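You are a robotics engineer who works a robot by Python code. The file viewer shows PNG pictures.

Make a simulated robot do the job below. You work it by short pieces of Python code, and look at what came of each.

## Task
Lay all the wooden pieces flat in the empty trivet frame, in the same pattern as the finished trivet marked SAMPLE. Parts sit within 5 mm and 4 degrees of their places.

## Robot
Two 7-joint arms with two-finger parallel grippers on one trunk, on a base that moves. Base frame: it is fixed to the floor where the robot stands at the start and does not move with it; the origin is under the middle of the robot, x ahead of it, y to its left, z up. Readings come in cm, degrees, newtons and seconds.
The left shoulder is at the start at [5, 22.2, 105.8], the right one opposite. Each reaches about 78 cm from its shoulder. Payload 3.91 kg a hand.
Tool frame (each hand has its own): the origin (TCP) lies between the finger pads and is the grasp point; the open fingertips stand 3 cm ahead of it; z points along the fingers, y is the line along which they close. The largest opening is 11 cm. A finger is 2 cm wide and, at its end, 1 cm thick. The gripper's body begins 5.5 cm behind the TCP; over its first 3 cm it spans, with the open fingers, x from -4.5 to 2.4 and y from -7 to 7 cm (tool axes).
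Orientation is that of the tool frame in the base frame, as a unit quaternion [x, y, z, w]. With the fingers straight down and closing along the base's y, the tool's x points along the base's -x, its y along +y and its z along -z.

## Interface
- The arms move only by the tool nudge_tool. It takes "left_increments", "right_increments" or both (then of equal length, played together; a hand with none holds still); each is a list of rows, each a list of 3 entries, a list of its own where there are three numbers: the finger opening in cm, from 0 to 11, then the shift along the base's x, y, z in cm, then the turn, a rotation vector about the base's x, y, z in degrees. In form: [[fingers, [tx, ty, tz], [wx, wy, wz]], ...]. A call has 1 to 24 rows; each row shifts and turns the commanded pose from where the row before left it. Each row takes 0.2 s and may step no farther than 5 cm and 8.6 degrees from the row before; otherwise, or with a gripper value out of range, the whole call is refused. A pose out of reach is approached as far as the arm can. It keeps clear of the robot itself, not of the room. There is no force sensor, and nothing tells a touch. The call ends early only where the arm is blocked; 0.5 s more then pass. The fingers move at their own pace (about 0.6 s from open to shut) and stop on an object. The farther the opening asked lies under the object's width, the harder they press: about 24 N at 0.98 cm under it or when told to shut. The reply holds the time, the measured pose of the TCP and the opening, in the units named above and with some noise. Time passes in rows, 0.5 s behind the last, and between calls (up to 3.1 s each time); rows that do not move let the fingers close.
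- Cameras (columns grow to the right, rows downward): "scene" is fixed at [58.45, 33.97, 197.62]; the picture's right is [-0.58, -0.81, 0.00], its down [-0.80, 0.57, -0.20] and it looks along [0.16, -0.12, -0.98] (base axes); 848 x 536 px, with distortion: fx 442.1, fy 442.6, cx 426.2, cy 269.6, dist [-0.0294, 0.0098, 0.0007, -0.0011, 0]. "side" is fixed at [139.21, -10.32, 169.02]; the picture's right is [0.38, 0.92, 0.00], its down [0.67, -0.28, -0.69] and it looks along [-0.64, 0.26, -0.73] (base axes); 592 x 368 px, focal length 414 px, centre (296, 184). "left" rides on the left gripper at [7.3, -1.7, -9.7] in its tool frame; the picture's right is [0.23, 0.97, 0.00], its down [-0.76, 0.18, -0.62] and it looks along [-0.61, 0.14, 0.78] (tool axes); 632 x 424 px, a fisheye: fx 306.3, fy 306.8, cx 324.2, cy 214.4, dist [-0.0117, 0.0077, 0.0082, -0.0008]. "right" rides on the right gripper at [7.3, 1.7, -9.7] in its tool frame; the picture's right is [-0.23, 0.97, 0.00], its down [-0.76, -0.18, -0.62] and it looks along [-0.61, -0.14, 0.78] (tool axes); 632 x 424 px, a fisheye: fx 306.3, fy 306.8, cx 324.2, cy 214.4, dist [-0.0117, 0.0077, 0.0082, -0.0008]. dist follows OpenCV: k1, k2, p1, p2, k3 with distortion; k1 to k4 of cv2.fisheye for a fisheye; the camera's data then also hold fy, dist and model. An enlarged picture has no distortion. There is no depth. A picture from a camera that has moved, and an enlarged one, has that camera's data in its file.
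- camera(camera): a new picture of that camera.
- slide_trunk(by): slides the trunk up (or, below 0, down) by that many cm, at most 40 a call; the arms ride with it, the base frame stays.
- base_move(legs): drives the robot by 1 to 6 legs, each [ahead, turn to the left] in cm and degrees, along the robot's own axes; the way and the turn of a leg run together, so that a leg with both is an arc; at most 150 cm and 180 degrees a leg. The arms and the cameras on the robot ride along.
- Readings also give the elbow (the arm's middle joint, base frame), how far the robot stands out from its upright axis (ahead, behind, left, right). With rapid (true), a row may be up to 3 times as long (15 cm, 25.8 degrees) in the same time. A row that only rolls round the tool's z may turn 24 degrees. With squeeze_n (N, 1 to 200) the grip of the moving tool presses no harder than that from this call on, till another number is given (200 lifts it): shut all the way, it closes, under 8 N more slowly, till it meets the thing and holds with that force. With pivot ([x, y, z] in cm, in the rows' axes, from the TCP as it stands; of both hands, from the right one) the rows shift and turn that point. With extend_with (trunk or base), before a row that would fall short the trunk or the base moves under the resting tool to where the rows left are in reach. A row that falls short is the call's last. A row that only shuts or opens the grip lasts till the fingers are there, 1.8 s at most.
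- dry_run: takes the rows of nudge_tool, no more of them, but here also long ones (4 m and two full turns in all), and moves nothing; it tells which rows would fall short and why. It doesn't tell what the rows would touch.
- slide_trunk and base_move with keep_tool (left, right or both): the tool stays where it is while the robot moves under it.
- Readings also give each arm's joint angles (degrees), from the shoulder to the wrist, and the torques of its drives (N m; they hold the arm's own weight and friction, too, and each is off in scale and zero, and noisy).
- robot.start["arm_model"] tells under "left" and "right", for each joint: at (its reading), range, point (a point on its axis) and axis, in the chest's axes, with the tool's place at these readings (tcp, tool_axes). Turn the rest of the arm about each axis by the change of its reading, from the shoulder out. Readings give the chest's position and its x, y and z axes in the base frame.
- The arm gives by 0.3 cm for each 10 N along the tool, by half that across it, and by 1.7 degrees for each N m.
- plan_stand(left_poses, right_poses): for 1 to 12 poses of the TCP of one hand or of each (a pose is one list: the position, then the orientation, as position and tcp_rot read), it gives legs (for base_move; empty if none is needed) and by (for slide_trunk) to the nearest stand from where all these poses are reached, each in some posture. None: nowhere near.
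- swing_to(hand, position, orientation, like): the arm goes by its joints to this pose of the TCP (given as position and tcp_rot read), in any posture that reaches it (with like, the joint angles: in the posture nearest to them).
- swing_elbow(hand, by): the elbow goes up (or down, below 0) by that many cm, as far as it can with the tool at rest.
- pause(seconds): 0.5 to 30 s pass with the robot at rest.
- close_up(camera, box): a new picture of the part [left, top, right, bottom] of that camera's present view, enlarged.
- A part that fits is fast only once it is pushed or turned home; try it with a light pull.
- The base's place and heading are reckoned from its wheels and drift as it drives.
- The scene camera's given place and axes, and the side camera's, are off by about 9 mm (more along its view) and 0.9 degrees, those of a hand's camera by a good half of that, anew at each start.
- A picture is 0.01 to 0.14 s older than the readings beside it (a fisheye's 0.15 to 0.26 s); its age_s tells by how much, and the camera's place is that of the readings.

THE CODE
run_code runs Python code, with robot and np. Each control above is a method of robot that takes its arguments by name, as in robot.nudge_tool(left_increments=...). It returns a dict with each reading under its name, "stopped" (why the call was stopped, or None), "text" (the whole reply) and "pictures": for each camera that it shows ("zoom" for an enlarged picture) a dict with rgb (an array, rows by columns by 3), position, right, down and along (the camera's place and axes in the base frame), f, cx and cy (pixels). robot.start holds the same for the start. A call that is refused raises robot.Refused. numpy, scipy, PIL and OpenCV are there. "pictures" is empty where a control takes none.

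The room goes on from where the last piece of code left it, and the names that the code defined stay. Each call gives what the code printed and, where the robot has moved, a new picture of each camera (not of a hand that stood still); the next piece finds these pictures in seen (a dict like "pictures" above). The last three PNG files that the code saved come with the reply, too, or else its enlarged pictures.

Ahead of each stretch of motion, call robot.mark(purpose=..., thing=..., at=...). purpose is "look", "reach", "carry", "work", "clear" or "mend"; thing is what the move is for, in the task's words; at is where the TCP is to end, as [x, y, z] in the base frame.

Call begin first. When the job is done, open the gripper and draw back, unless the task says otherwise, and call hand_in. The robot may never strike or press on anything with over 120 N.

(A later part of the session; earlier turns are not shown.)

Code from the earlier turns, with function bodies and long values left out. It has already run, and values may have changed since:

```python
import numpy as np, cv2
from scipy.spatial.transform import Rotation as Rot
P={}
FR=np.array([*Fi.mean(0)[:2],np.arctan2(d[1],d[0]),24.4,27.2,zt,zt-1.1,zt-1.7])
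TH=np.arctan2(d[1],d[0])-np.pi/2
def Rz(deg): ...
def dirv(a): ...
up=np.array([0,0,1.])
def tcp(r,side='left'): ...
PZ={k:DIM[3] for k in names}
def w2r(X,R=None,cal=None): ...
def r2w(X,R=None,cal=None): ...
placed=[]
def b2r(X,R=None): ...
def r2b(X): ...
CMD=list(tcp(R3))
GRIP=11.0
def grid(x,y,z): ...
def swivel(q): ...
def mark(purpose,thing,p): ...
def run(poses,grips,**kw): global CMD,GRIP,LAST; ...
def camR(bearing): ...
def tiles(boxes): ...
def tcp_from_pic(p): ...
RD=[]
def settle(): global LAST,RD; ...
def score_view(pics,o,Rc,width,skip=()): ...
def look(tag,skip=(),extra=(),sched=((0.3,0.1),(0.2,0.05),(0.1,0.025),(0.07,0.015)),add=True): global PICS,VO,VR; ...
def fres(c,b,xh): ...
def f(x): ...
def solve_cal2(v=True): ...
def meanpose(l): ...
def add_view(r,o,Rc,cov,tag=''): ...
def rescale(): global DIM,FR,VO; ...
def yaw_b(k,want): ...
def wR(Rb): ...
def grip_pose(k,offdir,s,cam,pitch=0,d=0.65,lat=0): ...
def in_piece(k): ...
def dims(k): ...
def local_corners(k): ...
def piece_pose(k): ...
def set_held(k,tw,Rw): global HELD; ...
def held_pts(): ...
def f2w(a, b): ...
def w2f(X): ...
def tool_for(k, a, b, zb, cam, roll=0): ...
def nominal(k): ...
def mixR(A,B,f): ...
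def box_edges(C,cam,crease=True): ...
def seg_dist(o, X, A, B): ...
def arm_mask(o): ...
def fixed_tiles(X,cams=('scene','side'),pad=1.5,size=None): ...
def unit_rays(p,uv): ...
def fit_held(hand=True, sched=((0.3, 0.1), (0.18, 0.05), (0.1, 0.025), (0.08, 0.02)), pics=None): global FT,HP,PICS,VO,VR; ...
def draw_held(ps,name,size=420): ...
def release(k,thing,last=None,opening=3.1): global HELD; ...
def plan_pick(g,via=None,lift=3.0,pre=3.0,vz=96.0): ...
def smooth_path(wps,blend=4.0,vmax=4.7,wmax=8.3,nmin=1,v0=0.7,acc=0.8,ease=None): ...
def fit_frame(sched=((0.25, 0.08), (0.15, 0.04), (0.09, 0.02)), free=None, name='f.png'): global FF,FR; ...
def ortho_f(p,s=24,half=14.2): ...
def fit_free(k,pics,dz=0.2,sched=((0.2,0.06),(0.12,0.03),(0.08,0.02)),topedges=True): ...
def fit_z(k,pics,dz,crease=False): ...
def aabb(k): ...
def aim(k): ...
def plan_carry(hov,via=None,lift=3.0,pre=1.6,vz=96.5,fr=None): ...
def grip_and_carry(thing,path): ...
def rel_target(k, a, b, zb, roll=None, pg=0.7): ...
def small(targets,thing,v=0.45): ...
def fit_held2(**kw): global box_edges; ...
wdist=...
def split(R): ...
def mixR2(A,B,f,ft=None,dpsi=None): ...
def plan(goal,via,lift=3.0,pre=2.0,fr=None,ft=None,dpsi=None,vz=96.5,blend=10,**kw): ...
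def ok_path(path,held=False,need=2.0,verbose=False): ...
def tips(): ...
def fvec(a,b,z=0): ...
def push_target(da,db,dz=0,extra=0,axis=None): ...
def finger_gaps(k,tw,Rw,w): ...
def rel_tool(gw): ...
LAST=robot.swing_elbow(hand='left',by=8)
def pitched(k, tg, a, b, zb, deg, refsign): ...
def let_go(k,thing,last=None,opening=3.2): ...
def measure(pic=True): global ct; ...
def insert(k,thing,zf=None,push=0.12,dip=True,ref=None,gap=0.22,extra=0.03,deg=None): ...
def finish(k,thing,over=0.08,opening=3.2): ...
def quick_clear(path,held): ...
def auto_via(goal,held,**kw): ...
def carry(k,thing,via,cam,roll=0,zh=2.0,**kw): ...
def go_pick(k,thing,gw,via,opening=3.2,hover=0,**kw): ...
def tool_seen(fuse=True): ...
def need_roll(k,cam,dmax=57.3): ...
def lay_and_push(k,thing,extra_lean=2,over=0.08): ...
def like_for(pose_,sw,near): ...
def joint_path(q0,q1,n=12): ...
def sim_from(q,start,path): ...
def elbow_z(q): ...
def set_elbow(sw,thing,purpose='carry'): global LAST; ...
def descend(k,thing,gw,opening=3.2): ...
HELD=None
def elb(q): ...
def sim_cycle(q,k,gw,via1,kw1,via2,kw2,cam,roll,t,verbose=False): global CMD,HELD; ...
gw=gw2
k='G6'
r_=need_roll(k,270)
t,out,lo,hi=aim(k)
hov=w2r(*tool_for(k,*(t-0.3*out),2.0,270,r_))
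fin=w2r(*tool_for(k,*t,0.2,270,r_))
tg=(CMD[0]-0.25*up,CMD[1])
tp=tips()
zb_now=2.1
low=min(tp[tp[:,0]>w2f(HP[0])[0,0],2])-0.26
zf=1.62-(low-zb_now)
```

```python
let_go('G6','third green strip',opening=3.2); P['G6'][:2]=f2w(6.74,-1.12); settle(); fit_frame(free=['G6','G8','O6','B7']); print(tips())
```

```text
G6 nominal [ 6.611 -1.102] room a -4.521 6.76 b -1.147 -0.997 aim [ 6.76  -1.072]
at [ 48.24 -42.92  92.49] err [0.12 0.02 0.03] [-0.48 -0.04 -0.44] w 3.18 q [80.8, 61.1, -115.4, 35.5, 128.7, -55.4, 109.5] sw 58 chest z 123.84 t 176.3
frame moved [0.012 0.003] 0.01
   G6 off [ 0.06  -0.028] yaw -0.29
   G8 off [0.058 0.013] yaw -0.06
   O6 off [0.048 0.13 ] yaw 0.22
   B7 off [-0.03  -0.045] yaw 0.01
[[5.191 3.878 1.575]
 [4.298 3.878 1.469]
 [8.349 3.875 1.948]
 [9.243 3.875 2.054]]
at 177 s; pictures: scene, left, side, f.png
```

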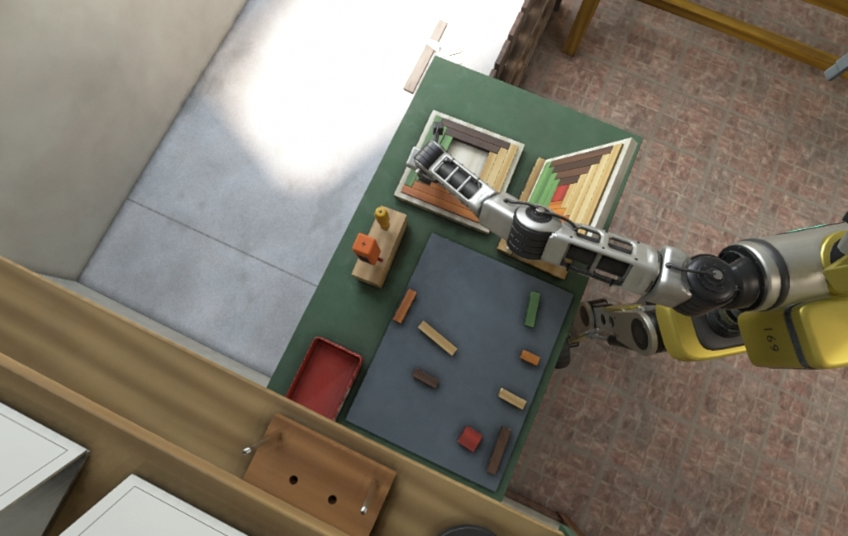

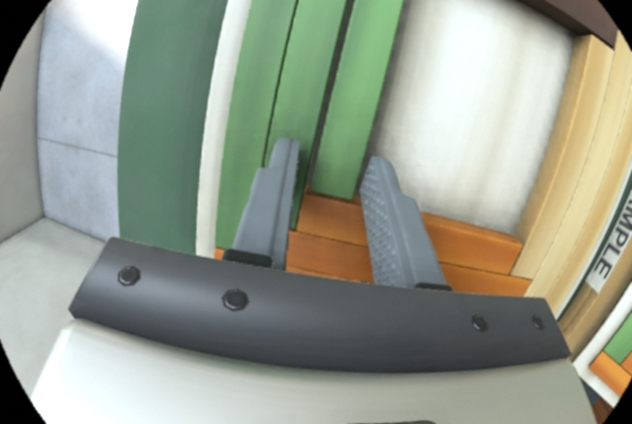

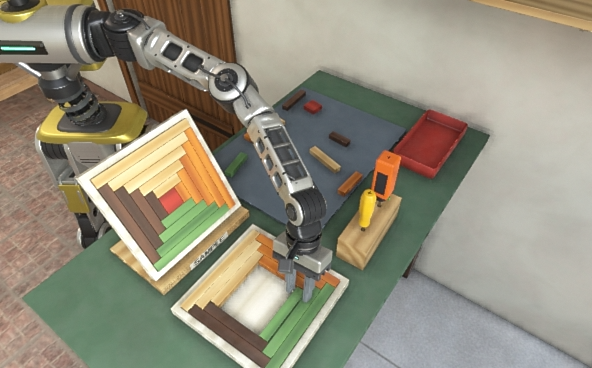

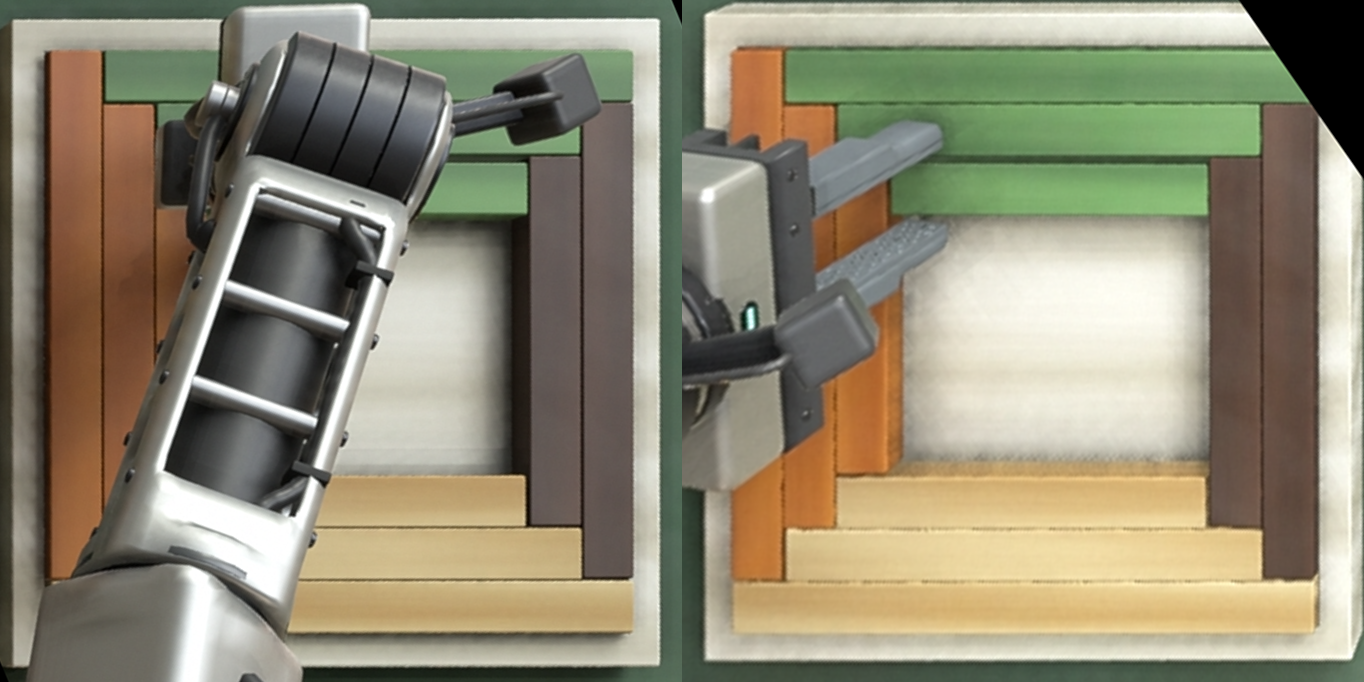

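```python
P['G6'][:2]=f2w(6.45,-1.1); P['G6'][2]=FR[2]+np.pi/2; P['G8'][:2]=f2w(8.814+0.116,-1.102+0.007); FR[:3]=[94.717,-0.018,FR[2]]
fit_frame(free=['G6','G8','O6','B7'],sched=((0.15,0.05),(0.09,0.02)))
def tip_target(sgn,w0,w1,abz,dR):
    # command that puts the inner edge of the fingertip sgn (at opening w1) at frame coords abz, the tool turned by dR
    tw,Rw=r2w(*meanpose([tcp(x) for x in RD])); R1=dR*Rw; pw=np.r_[f2w(abz[0],abz[1]),FR[6]+abz[2]]-R1.apply([0,sgn*w1/2,3])
    a=w2r(pw,R1); b=w2r(tw,Rw); return CMD[0]+a[0]-b[0],a[1]*b[1].inv()*CMD[1]
lean=dirv(np.degrees(FR[2])+180); dR=Rot.from_rotvec(np.cross(up,lean)*np.radians(6))
face=w2f([*P['G6'][:2],0])[0,0]-dims('G6')[1]/2; print(face)
for b_ in (0.5,-0.5,-1.5):
    T=tip_target(1,3.2,4.0,(5.7,b_,1.1),dR); print(b_,wdist(T), w2f(r2w(*T)[1].apply([[x,s*2.0,3] for s in (1,-1) for x in (-1,1)])+r2w(*T)[0]).round(2).tolist())
```

```text
frame moved [0.01  0.002] -0.0
   G6 off [-0.2   -0.026] yaw -0.21
   G8 off [0.054 0.014] yaw -0.02
   O6 off [0.047 0.133] yaw 0.23
   B7 off [-0.03  -0.046] yaw -0.01
5.331281322174638
0.5 56.5282730720776 [[5.66, 1.51, 0.82], [5.56, -0.43, 1.32], [9.56, 1.53, 1.72], [9.45, -0.41, 2.22]]
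-0.5 56.76858623884983 [[5.66, 0.51, 0.82], [5.56, -1.43, 1.32], [9.56, 0.53, 1.72], [9.45, -1.41, 2.22]]
-1.5 57.025336548324944 [[5.66, -0.49, 0.82], [5.56, -2.43, 1.32], [9.56, -0.47, 1.72], [9.45, -2.41, 2.22]]
at 177 s; pictures: f.png
```

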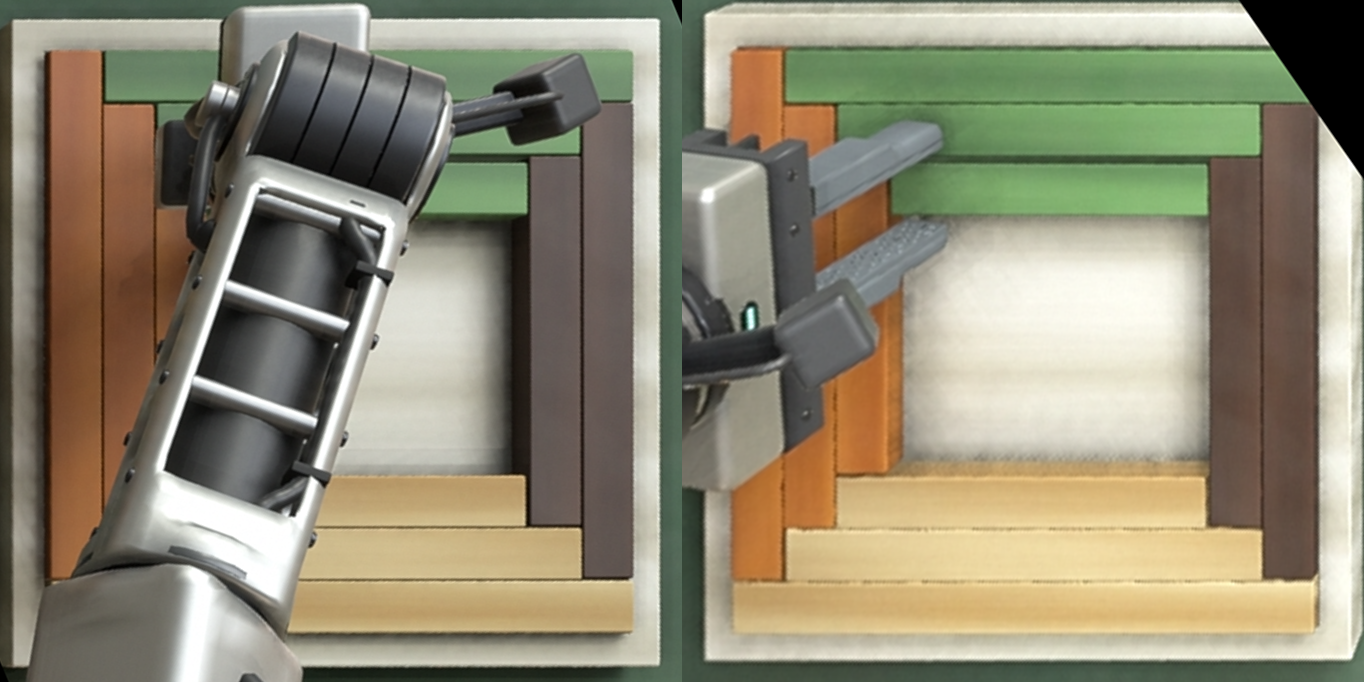

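```python
def lean_rot(deg): return Rot.from_rotvec(np.cross(up,lean)*np.radians(deg))
pts=[(3.5,(4.95,3.0,1.58),2),(3.8,(4.9,1.7,1.45),4.5),(4.0,(4.9,0.6,1.25),6),(4.0,(5.15,0.4,1.16),6),(4.0,(5.45,0.4,1.15),6),(4.0,(5.65,0.4,1.15),6),(4.0,(5.74,0.4,1.15),6)]
path=[tip_target(1,3.2,w_,abz,lean_rot(d_)) for w_,abz,d_ in pts]
if ok_path(path):
    mark('work','third green strip',path[-1][0]); run(path,[w_ for w_,_,_ in pts]); settle(); print(tips())
    P['G6'][:2]=f2w(6.72,-1.12); fit_frame(free=['G6'],sched=((0.2,0.06),(0.12,0.03),(0.09,0.02)))
```

```text
rows 7 q end [  82.   58. -118.   39.  123.  -47.  117.] J2max 62.0 J4 39.0 44.0 J7 114.0 120.0 sw [59, 58] 58
 clear [((4.8, 6), ('upper', 'sample')), ((9.1, 0), ('hand', 'block')), ((9.5, 0), ('wrist', 'yellow')), ((9.6, 6), ('fore', 'sample'))] low z [89.0, 88.8, 88.7, 88.6, 88.6, 88.6, 88.6]
  every row is in reach
at [ 48.76 -46.25  92.36] err [-0.12  0.03  0.12] [-0.31  0.13 -0.41] w 3.99 q [85.3, 58.5, -122.8, 39.9, 126.8, -47.1, 115.8] sw 55 chest z 123.41 t 178.4
[[ 5.547  0.523  1.246]
 [ 4.669  0.524  1.048]
 [ 9.439  0.521  2.125]
 [10.317  0.52   2.323]]
frame moved [ 0.001 -0.   ] 0.0
   G6 off [ 0.148 -0.099] yaw 0.01
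at 179 s; pictures: scene, left, side, f.png
```

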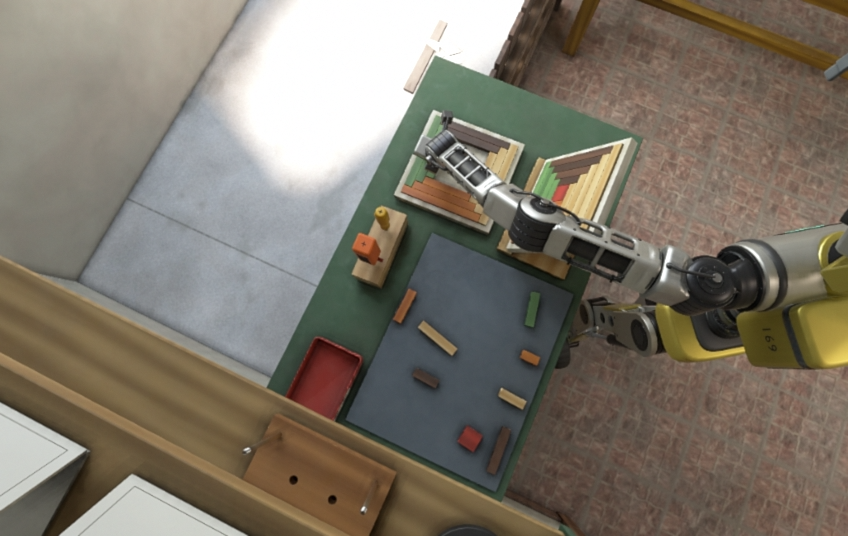

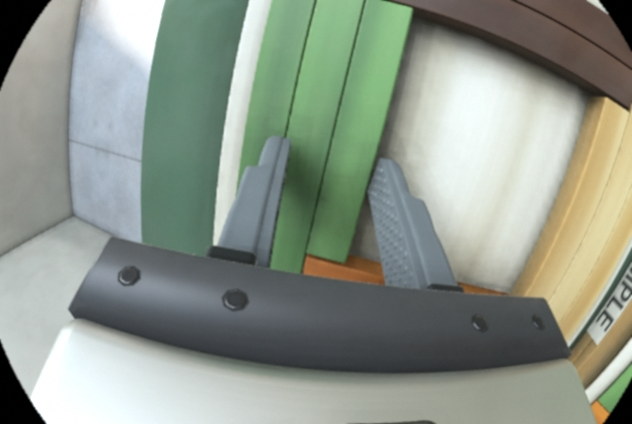

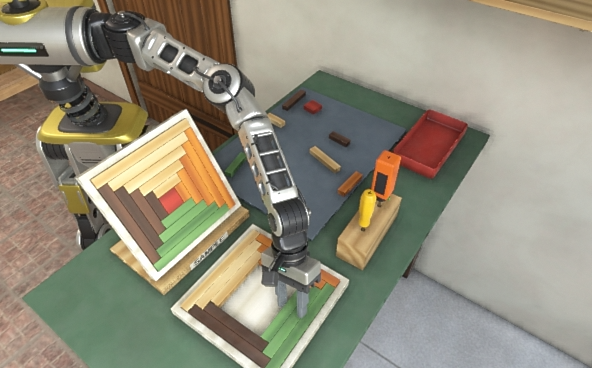

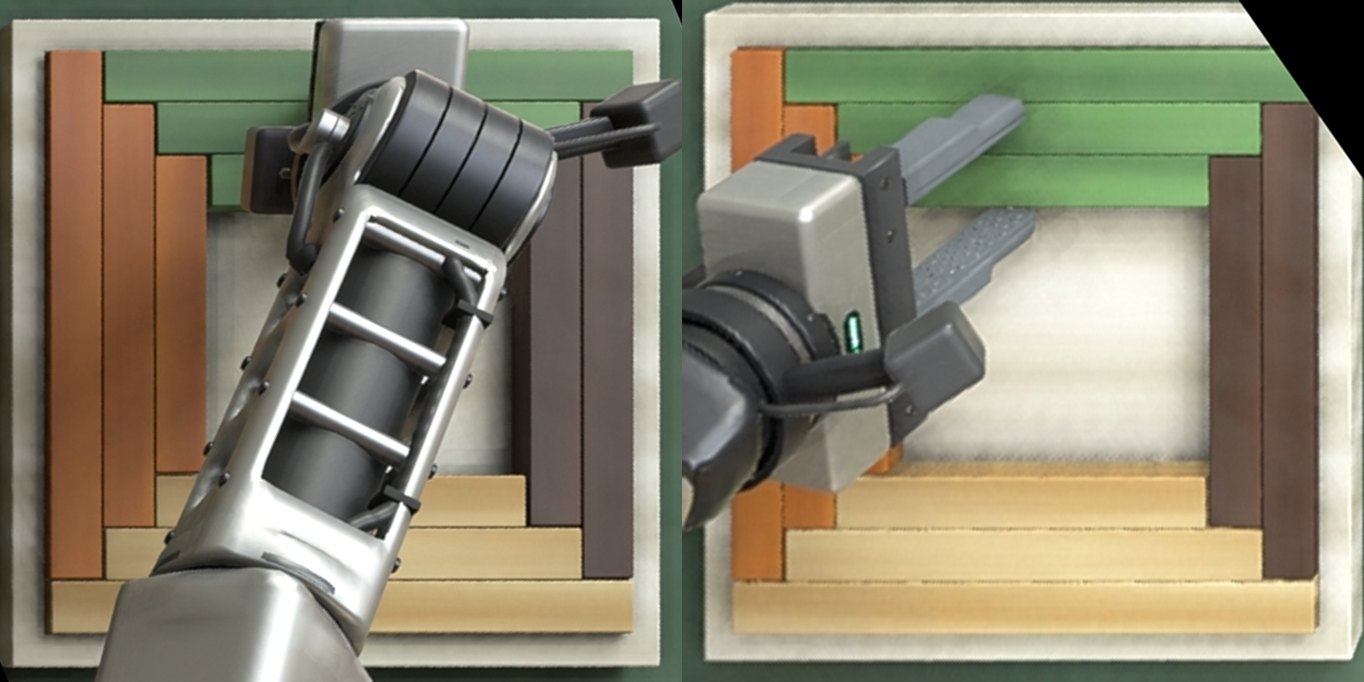

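```python
P['G8'][:2]=f2w(8.814+0.116,-1.102+0.007)
k='B5'; print(k, r2b(w2r(np.r_[P[k][:2],PZ[k]])).round(2), round(yaw_b(k,-90),1), PZ[k])
q=np.array(LAST['left_joint angles'])
for s in (1.5,3.5):
  for cam in (1,-1):
    gw=grip_pose(k,-90,s,cam,d=0.62); print(s,cam,wdist(w2r(*gw)).round(1),finger_gaps(k,*gw,3.2))
    for camp in ((180,) if cam>0 else (0,)):
        sim_cycle(q,k,gw,[(35,-35,97),(28,-15,97)],dict(lift=[-1.1,0,2.7],pre=3.0,ft=[0.3,0.7,1]),[(28,-13,97),(35,-35,97)],dict(),camp,0,None)
```

```text
B5 [[ 4.43 13.59 88.83]] -87.4 88.83497881794175
1.5 1 46.2 [((6.33, 'R'), 0.5), ((2.13, 'R'), 0.5)]
 pick [  65.  146. -140.   84.  138.  -36.   49.] [56, 70, 91, 96, 92, 49, 26] margin 0.0 [((5.7, 0), ('upper', 'sample')), ((7.2, 18), ('fore', 'shelf')), ((8.2, 6), ('hand', 'stand'))]
B5 nominal [ 0.    -6.611] room a -0.13 0.192 b -6.701 4.56 aim [ 0.031 -6.701]
 carry 22 [ 60.  41. -42.  36.  55. -87.  44.] [24, 22, 24, 34, 56, 106, 121, 122] 122 margin 0.0 wd 56.9 [((-1.1, 21), ('upper', 'sample')), ((3.4, 21), ('fore', 'sample')), ((6.1, 13), ('piece', 'block')), ((6.8, 12), ('piece', 'stand'))]
1.5 -1 46.2 [((2.13, 'R'), 0.5), ((6.33, 'R'), 0.5)]
 pick [  65.  147. -140.   84.  137.  -36. -130.] [56, 66, 80, 89, 90, 88, 80, 43, 26] margin 0.0 [((5.7, 0), ('upper', 'sample')), ((7.3, 24), ('fore', 'shelf')), ((8.8, 8), ('hand', 'stand'))]
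B5 nominal [ 0.    -6.611] room a -0.13 0.192 b -6.701 4.56 aim [ 0.031 -6.701]
 carry 22 [  60.   41.  -42.   36.   55.  -87. -136.] [24, 22, 24, 34, 56, 106, 121, 122] 122 margin 0.0 wd 56.9 [((-1.0, 21), ('upper', 'sample')), ((3.4, 21), ('fore', 'sample')), ((6.1, 13), ('piece', 'block')), ((6.8, 12), ('piece', 'stand'))]
3.5 1 44.4 [((6.38, 'R'), 0.5), ((2.29, 'R'), 0.5)]
 pick [  63.  146. -140.   90.  136.  -33.   53.] [56, 71, 92, 96, 88, 39, 23] margin 0.0 [((5.7, 0), ('upper', 'sample')), ((7.9, 18), ('fore', 'shelf')), ((8.0, 6), ('hand', 'stand'))]
B5 nominal [ 0.    -6.611] room a -0.13 0.192 b -6.701 4.56 aim [ 0.031 -6.701]
 carry 22 [ 55.  44. -41.  48.  57. -89.  50.] [23, 21, 24, 35, 57, 105, 119, 120] 120 margin 0.0 wd 55.2 [((-1.7, 21), ('upper', 'sample')), ((2.9, 21), ('fore', 'sample')), ((4.3, 13), ('piece', 'block')), ((7.7, 1), ('fore', 'shelf'))]
3.5 -1 44.4 [((2.29, 'R'), 0.5), ((6.38, 'R'), 0.5)]
 pick [  63.  146. -140.   90.  136.  -33. -127.] [56, 66, 80, 88, 90, 88, 81, 43, 25] margin 0.0 [((5.7, 0), ('upper', 'sample')), ((7.9, 25), ('fore', 'shelf')), ((8.8, 8), ('hand', 'stand'))]
B5 nominal [ 0.    -6.611] room a -0.13 0.192 b -6.701 4.56 aim [ 0.031 -6.701]
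 carry 22 [  55.   44.  -41.   48.   57.  -89. -130.] [23, 21, 24, 35, 58, 105, 119, 120] 120 margin 0.0 wd 55.2 [((-1.7, 21), ('upper', 'sample')), ((2.9, 21), ('fore', 'sample')), ((4.3, 13), ('piece', 'block')), ((7.7, 1), ('fore', 'shelf'))]
at 179 s; pictures: none, as the robot has not moved
```

```python
gw=grip_pose('B5',-90,2.5,+1,d=0.62)
go_pick('B5','third brown strip',gw,[(35,-35,97),(27,-14,97)],lift=[-1.1,0,2.7],ft=[0.3,0.7,1])
```

```text
finger gaps [((6.33, 'R'), 0.5), ((2.13, 'R'), 0.5)] wrist 45.3
rows 21 q end [  64.  146. -140.   87.  137.  -34.   51.] J2max 147.0 J4 44.0 106.0 J7 51.0 142.0 sw [56, 78, 95, 92, 36, 23] 23
 clear [((5.7, 0), ('upper', 'sample')), ((7.5, 19), ('fore', 'shelf')), ((8.2, 6), ('hand', 'stand')), ((8.4, 4), ('hand', 'yellow'))] low z [89.7, 91.3, 91.8, 92.4, 92.9, 93.3, 93.5, 93.6, 93.6, 93.6, 93.5, 93.3, 93.0, 92.6, 92.3, 92.0, 91.7, 91.4, 90.9, 89.2, 88.2]
  every row is in reach
at [ 4.42 11.28 91.3 ] err [-0.2   0.1   0.09] [-0.15  0.21 -0.24] w 3.18 q [62.8, 144.7, -141.9, 86.2, 141.2, -33.6, 47.8] sw 20 chest z 123.7 t 183.4
view n 102 med 0.0094 inl 0.98 d [-0.282 -0.022  0.182] [-0.23  -0.233 -0.501] sd [0.046 0.085 0.069 0.386 0.134 0.097]
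cal t [ 0.629 -0.385 -0.46 ] psi -0.158 s -0.0024 he [-0.424 -0.374  0.371] [-0.375 -0.476  0.014]
   B5 at [-0.109 -0.089  0.086 -0.113 -0.485 -0.248]
B5 tip along/lat/z [-2.405  0.183 -0.497] yaw -0.32 tilt [-0.101  0.145]
[((6.49, 'R'), 0.67), ((2.31, 'R'), 0.3)]
frame moved [-0.011 -0.003] -0.01
   C11 off [-0.013 -0.053] yaw 0.01
   O10 off [ 0.04  -0.011] yaw 0.14
   G10 off [ 0.052 -0.033] yaw 0.01
   B9 off [ 0.035 -0.068] yaw 0.02
   C9 off [-0.065 -0.041] yaw 0.21
   O8 off [-0.05   0.077] yaw 0.01
   G8 off [ 0.118 -0.007] yaw -0.09
   B7 off [ 0.006 -0.052] yaw 0.11
   C7 off [-0.075  0.028] yaw 0.05
   O6 off [0.058 0.109] yaw 0.01
   G6 off [ 0.155 -0.095] yaw 0.15
at 184 s; pictures: scene, left, side, f.png
```

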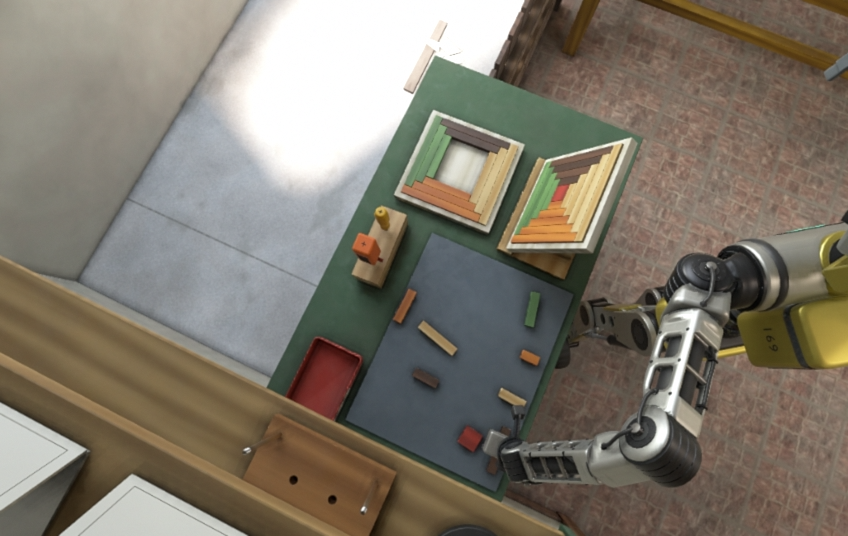

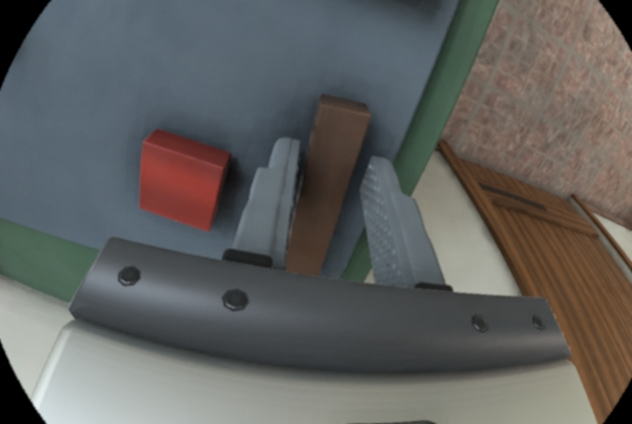

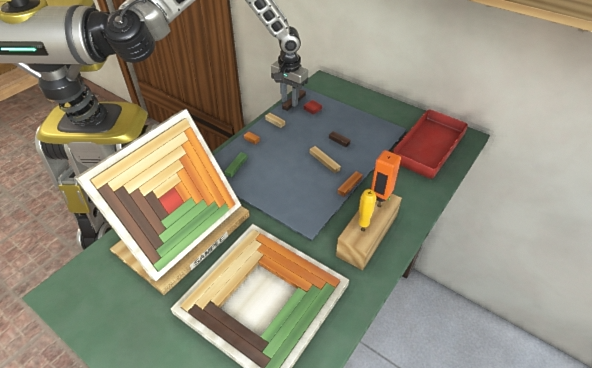

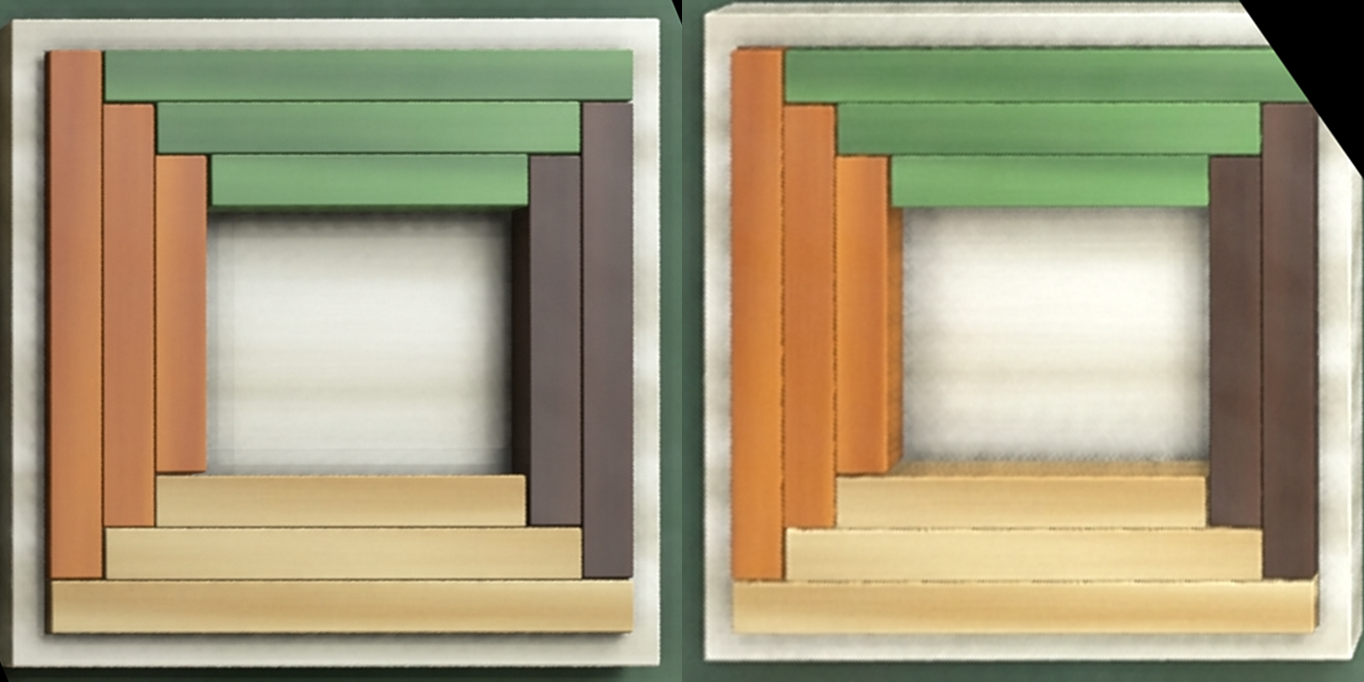

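```python
def carry2(k,thing,cam,mid=(28,-10,96.5),sw=80,via2=[(34,-36,97)],frac=0.6,lift=3.0,roll=0,zh=2.0,dpsi=None,via1=None,grip=None):
    set_held(k,*tool_seen()); t,out,lo,hi=aim(k); hov=w2r(*tool_for(k,*(t-0.3*out),zh,cam,roll)); fin=w2r(*tool_for(k,*t,0.3,cam,roll)); print('held',HELD['c'],'wrist',wdist(hov).round(1),wdist(fin).round(1))
    p0,R0=CMD; pl=p0+(lift*up if np.ndim(lift)==0 else Rz(np.degrees(TH)).apply(lift)); Rm_=mixR2(R0,hov[1],frac,frac,dpsi); pm=b2r(list(mid))
    wps=[tuple(CMD),(pl,R0)]+([(b2r(list(via1)),mixR2(R0,hov[1],frac/2,frac/2,dpsi))] if via1 is not None else [])+[(pm,Rm_)]
    path=smooth_path(wps,blend=[1.5]+([8] if via1 is not None else []))
    if not ok_path(path,True): print('NOT MOVED'); return False
    mark('reach',thing,CMD[0]); run([tuple(CMD)],[grip or (1.0 if k!='R' else 3.2)])
    mark('carry',thing,path[-1][0])
    if not run(path,[GRIP]*len(path)): return False
    set_elbow(sw,thing)
    d=Rz(-np.degrees(TH)).apply(b2r([via2[0][0],via2[0][1],97])-CMD[0]); path=plan(hov,via2,lift=list(d/np.linalg.norm(d)*3),pre=1.6)
    if not ok_path(path+[fin],True,need=2.4): print('STOPPED AT MID'); return False
    mark('carry',thing,path[-1][0]); run(path,[GRIP]*len(path)); settle(); measure(); return True
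carry2('B5','third brown strip',180)
```

```text
B5 nominal [ 0.    -6.611] room a -0.115 0.184 b -6.694 4.561 aim [ 0.035 -6.694]
held [-2.406  0.     3.223] wrist 55.7 56.2
rows 11 q end [ 35. 122. -91.  94. 125. -43.  48.] J2max 146.0 J4 88.0 100.0 J7 48.0 50.0 sw [21, 22, 31] 34
 clear [((7.1, 1), ('fore', 'shelf')), ((11.2, 0), ('upper', 'shelf')), ((11.8, 10), ('hand', 'orange')), ((12.5, 1), ('wrist', 'shelf'))] low z [88.5, 90.3, 90.6, 90.9, 91.3, 91.6, 91.9, 92.1, 92.3, 92.5, 92.5]
  every row is in reach
at [ 4.42 11.24 91.29] err [-0.18  0.08  0.07] [-0.09  0.31 -0.24] w 2.07 q [62.8, 144.6, -141.9, 86.3, 141.1, -33.4, 47.9] sw 20 chest z 123.69 t 184.5
at [27.98 -9.95 96.54] err [-0.04  0.03  0.04] [ 0.05  0.39 -0.45] w 2.07 q [35.2, 122.5, -91.4, 93.8, 125.1, -43.4, 47.7] sw 34 chest z 123.7 t 187.1
elbow by -12.7 [  92.  128. -107.   94.   88.  -75.   59.]
None [89.6, 128.0, -105.7, 94.0, 89.2, -74.3, 58.6] 78 [-0.2   0.11  0.11]
rows 15 q end [  81.   48. -105.   43.  102.  -71.   50.] J2max 127.0 J4 43.0 98.0 J7 50.0 73.0 sw [78, 79, 76, 73] 71
 clear [((3.8, 14), ('upper', 'sample')), ((6.3, 6), ('piece', 'block')), ((6.8, 5), ('piece', 'stand')), ((7.8, 5), ('piece', 'sample'))] low z [92.6, 92.6, 92.7, 92.8, 92.8, 92.9, 92.8, 92.7, 92.4, 92.1, 91.8, 91.6, 90.9, 89.8, 88.1]
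  every row is in reach
at [ 39.75 -54.17  93.87] err [-0.07  0.05  0.07] [0.04 0.39 0.09] w 2.06 q [81.9, 49.0, -102.9, 44.2, 100.3, -73.4, 50.7] sw 74 chest z 123.92 t 192.4
fixed (82, 0.007) hand (52, 0.006) static (234, 0.007) {'scs': 25, 'sce': 10, 'sis': 38, 'sie': 9, 'has': 22, 'hae': 30}
 cam d [0.104 0.029 0.022] [-0.122 -0.084 -0.102]  in hand [-2.488  0.003  3.186] d [-0.082  0.003 -0.037] rot [-0.081  0.194 -0.381]  sd [0.012 0.01  0.02 ]
 centre [ 0.163 -6.373  2.866] nominal [ 0.    -6.611] yaw 0.37 bottom z [2.098 2.192 2.186 2.091] a range -5.34 5.66 b range -7.49 -5.26
at 193 s; pictures: scene, left, side, a.png, b.png
```

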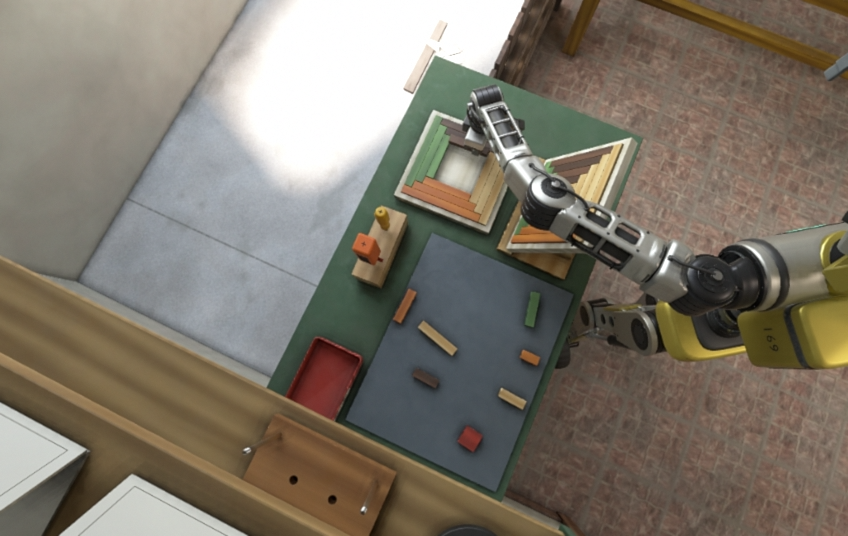

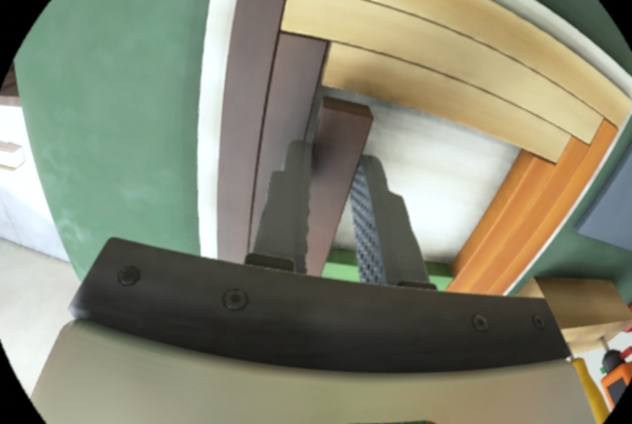

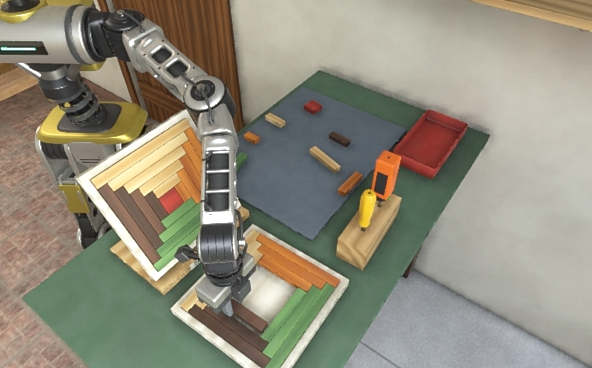

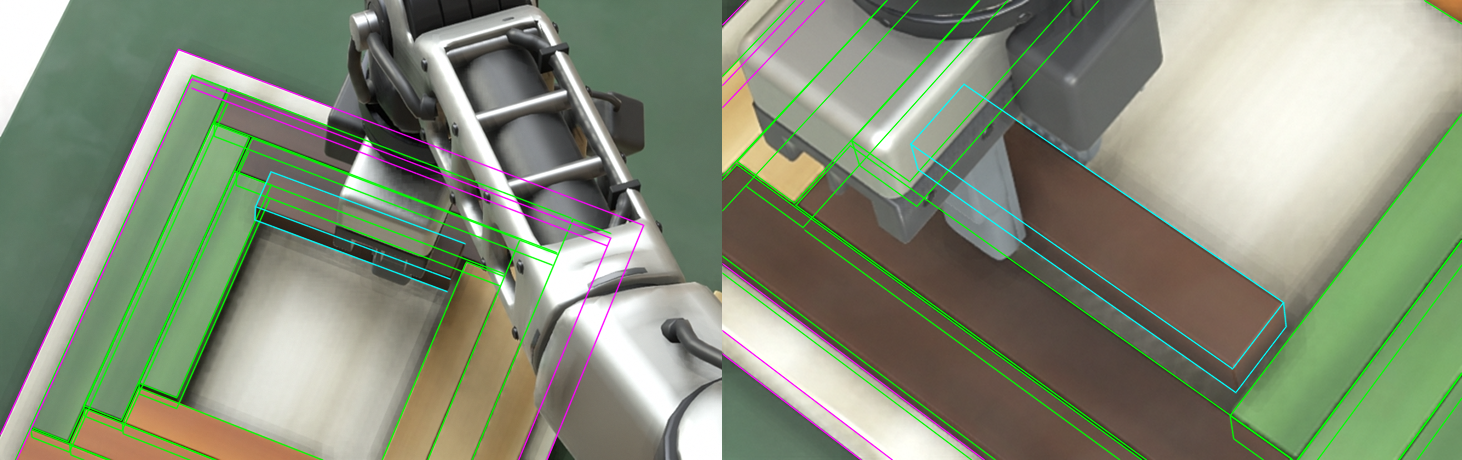

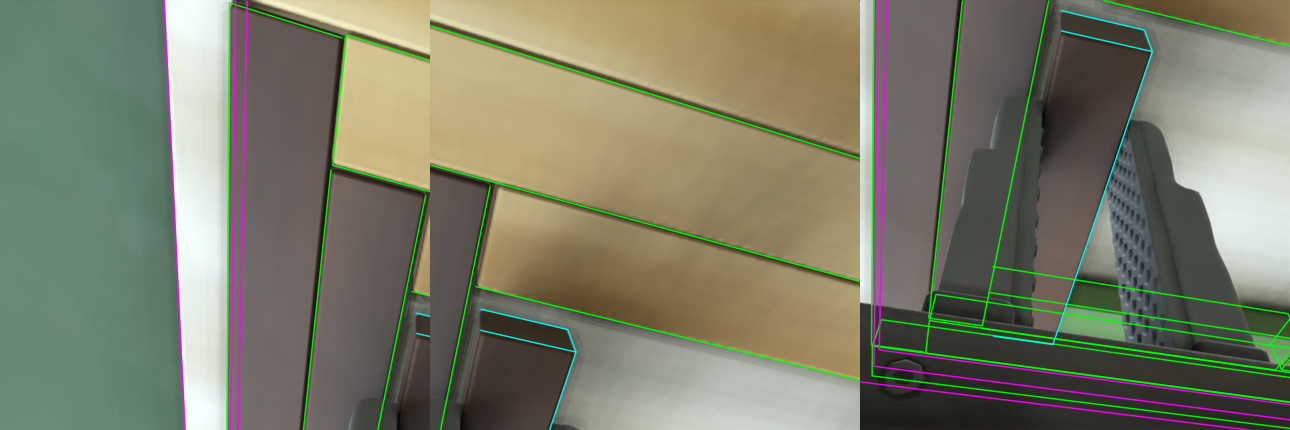

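```python
insert('B5','third brown strip',ref=-1,extra=0.0,push=0.05)
```

```text
B5 nominal [ 0.    -6.611] room a -0.115 0.184 b -6.694 4.561 aim [ 0.035 -6.694]
zf 0.71 ref -1
at [ 39.58 -54.55  92.5 ] err [-0.03  0.04  0.14] [ 0.49  0.07 -0.02] w 2.06 q [80.3, 48.3, -102.7, 44.3, 99.4, -71.5, 51.4] sw 73 chest z 123.91 t 194.5
fixed (61, 0.006) hand (28, 0.011) static (172, 0.006) {'scs': 30, 'sce': 10, 'sis': 19, 'sie': 2, 'has': 22, 'hae': 6}
 cam d [0.043 0.029 0.001] [-0.147 -0.061  0.099]  in hand [-2.49   0.014  3.186] d [-0.001  0.011  0.001] rot [ 0.061  0.147 -0.342]  sd [0.015 0.011 0.02 ]
 centre [-0.042 -6.696  1.494] nominal [ 0.    -6.611] yaw 0.05 bottom z [0.814 0.734 0.725 0.805] a range -5.53 5.45 b range -7.78 -5.61
at 195 s; pictures: scene, left, side, a.png, b.png
```

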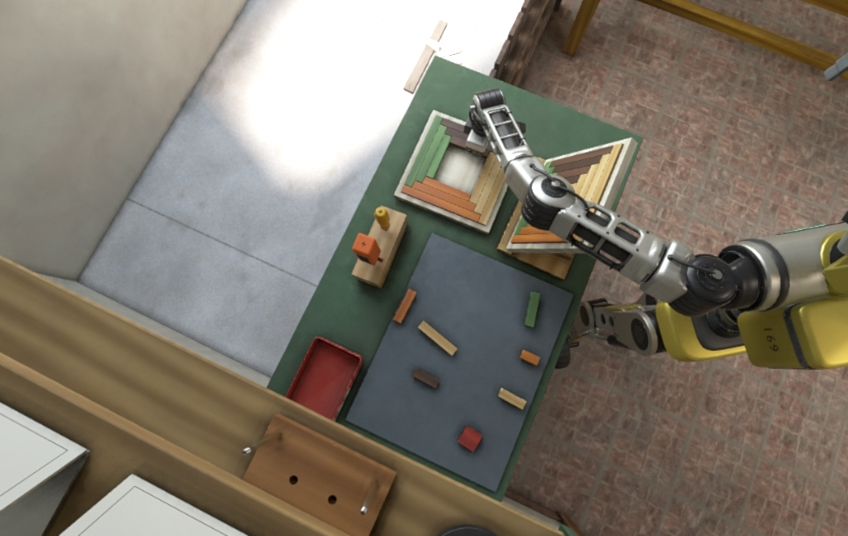

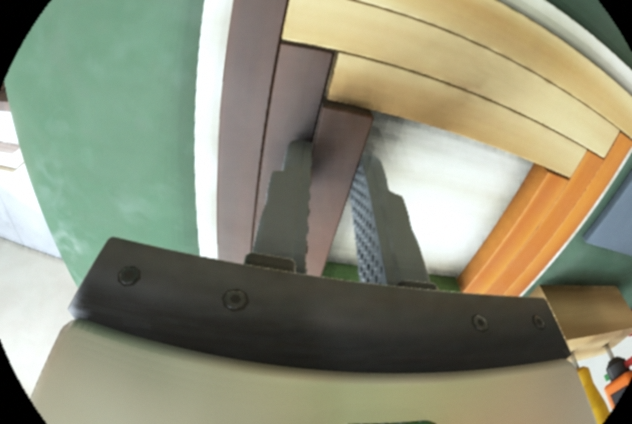

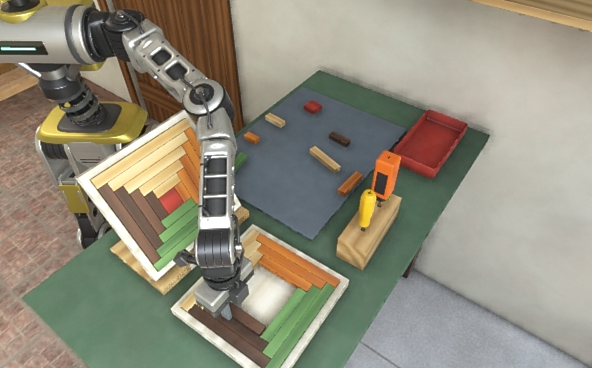

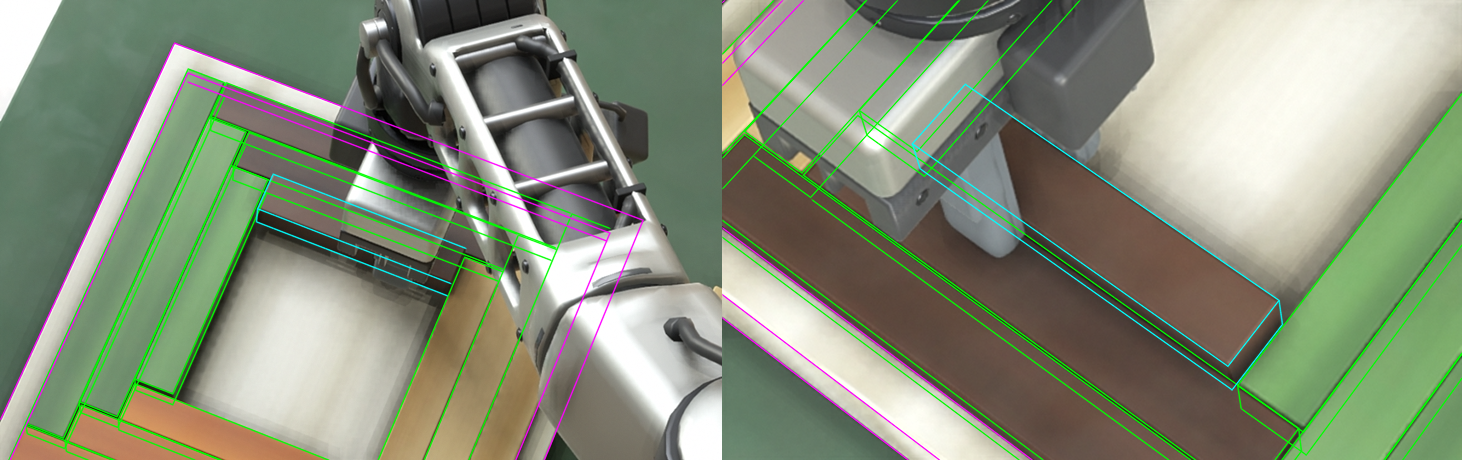

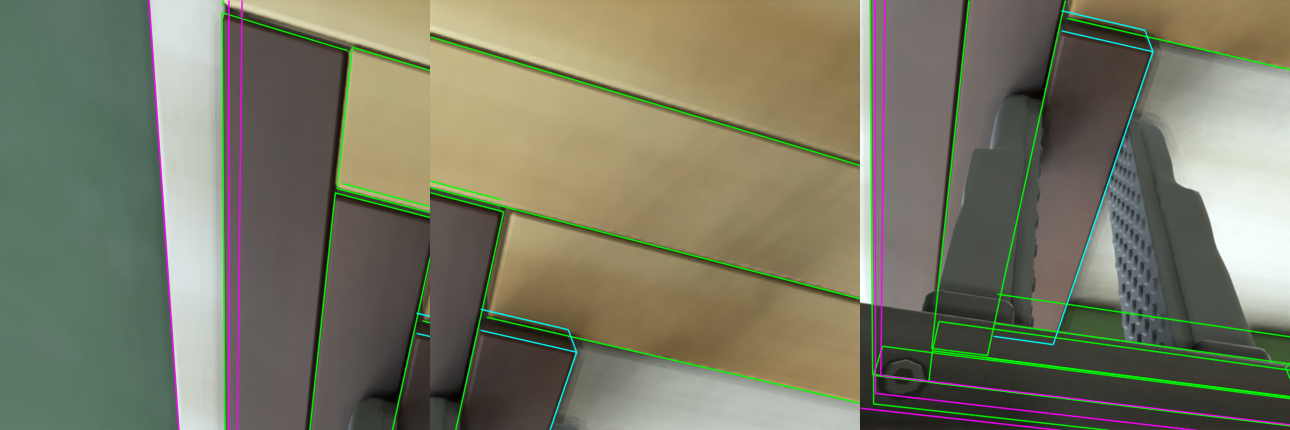

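```python
finish('B5','third brown strip',over=0.0)
gw=grip_pose('C5',180,1.5,+1,d=0.66)
go_pick('C5','fourth cream strip',gw,[(34,-35,97),(31,-19,96.5)])
```

```text
B5 nominal [ 0.    -6.611] room a -0.115 0.184 b -6.694 4.561 aim [ 0.035 -6.694]
gap -0.002
B5 nominal [ 0.    -6.611] room a -0.115 0.184 b -6.694 4.561 aim [ 0.035 -6.694]
at [ 39.59 -54.56  92.51] err [-0.01  0.04  0.15] [-0.05  0.28 -0.02] w 3.16 q [80.1, 48.1, -102.4, 43.6, 99.9, -71.8, 50.7] sw 73 chest z 123.91 t 195.5
finger gaps [((5.8, 'B3'), 0.5), ((9, ''), 0.5)] wrist 46.8
rows 16 q end [  92.  127. -118.   82.   93.  -63.   -6.] J2max 129.0 J4 46.0 96.0 J7 -6.0 55.0 sw [74, 77, 77, 72] 69
 clear [((4.4, 0), ('upper', 'sample')), ((7.8, 7), ('hand', 'sample')), ((8.4, 6), ('hand', 'brace')), ((8.7, 7), ('hand', 'stand'))] low z [90.6, 92.4, 92.7, 93.1, 93.5, 93.7, 93.8, 93.8, 93.6, 93.2, 92.7, 92.1, 91.6, 91.0, 89.2, 88.2]
  every row is in reach
at [27.33 -3.89 91.21] err [-0.08  0.11  0.03] [ 0.   -0.   -0.21] w 3.16 q [95.5, 128.8, -118.0, 82.1, 89.7, -66.0, -6.0] sw 73 chest z 124.08 t 199.1
view n 86 med 0.0068 inl 0.95 d [-0.055 -0.012  0.095] [ 0.036  0.091 -0.145] sd [0.081 0.059 0.096 0.36  0.301 0.115]
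cal t [ 0.631 -0.38  -0.462] psi -0.155 s -0.0023 he [-0.424 -0.374  0.371] [-0.377 -0.474  0.014]
   C5 at [ 0.03  -0.114  0.045 -0.022  0.081 -0.046]
C5 tip along/lat/z [ 1.566  0.001 -0.594] yaw -0.12 tilt [ 0.026 -0.057]
[((5.81, 'B3'), 0.48), ((9, ''), 0.48)]
frame moved [-0.003  0.   ] -0.01
   C11 off [-0.01  -0.053] yaw 0.02
   O10 off [ 0.041 -0.01 ] yaw 0.15
   G10 off [ 0.055 -0.031] yaw 0.02
   B9 off [-0.081 -0.067] yaw 0.02
   C9 off [-0.062 -0.091] yaw 0.2
   O8 off [-0.048  0.075] yaw 0.02
   G8 off [ 0.134 -0.005] yaw -0.0
   B7 off [ 0.031 -0.067] yaw 0.13
   C7 off [-0.081  0.025] yaw 0.03
   O6 off [0.058 0.112] yaw 0.03
   G6 off [ 0.154 -0.087] yaw 0.13
   B5 off [-0.075 -0.056] yaw 0.3
at 200 s; pictures: scene, left, side, f.png
```

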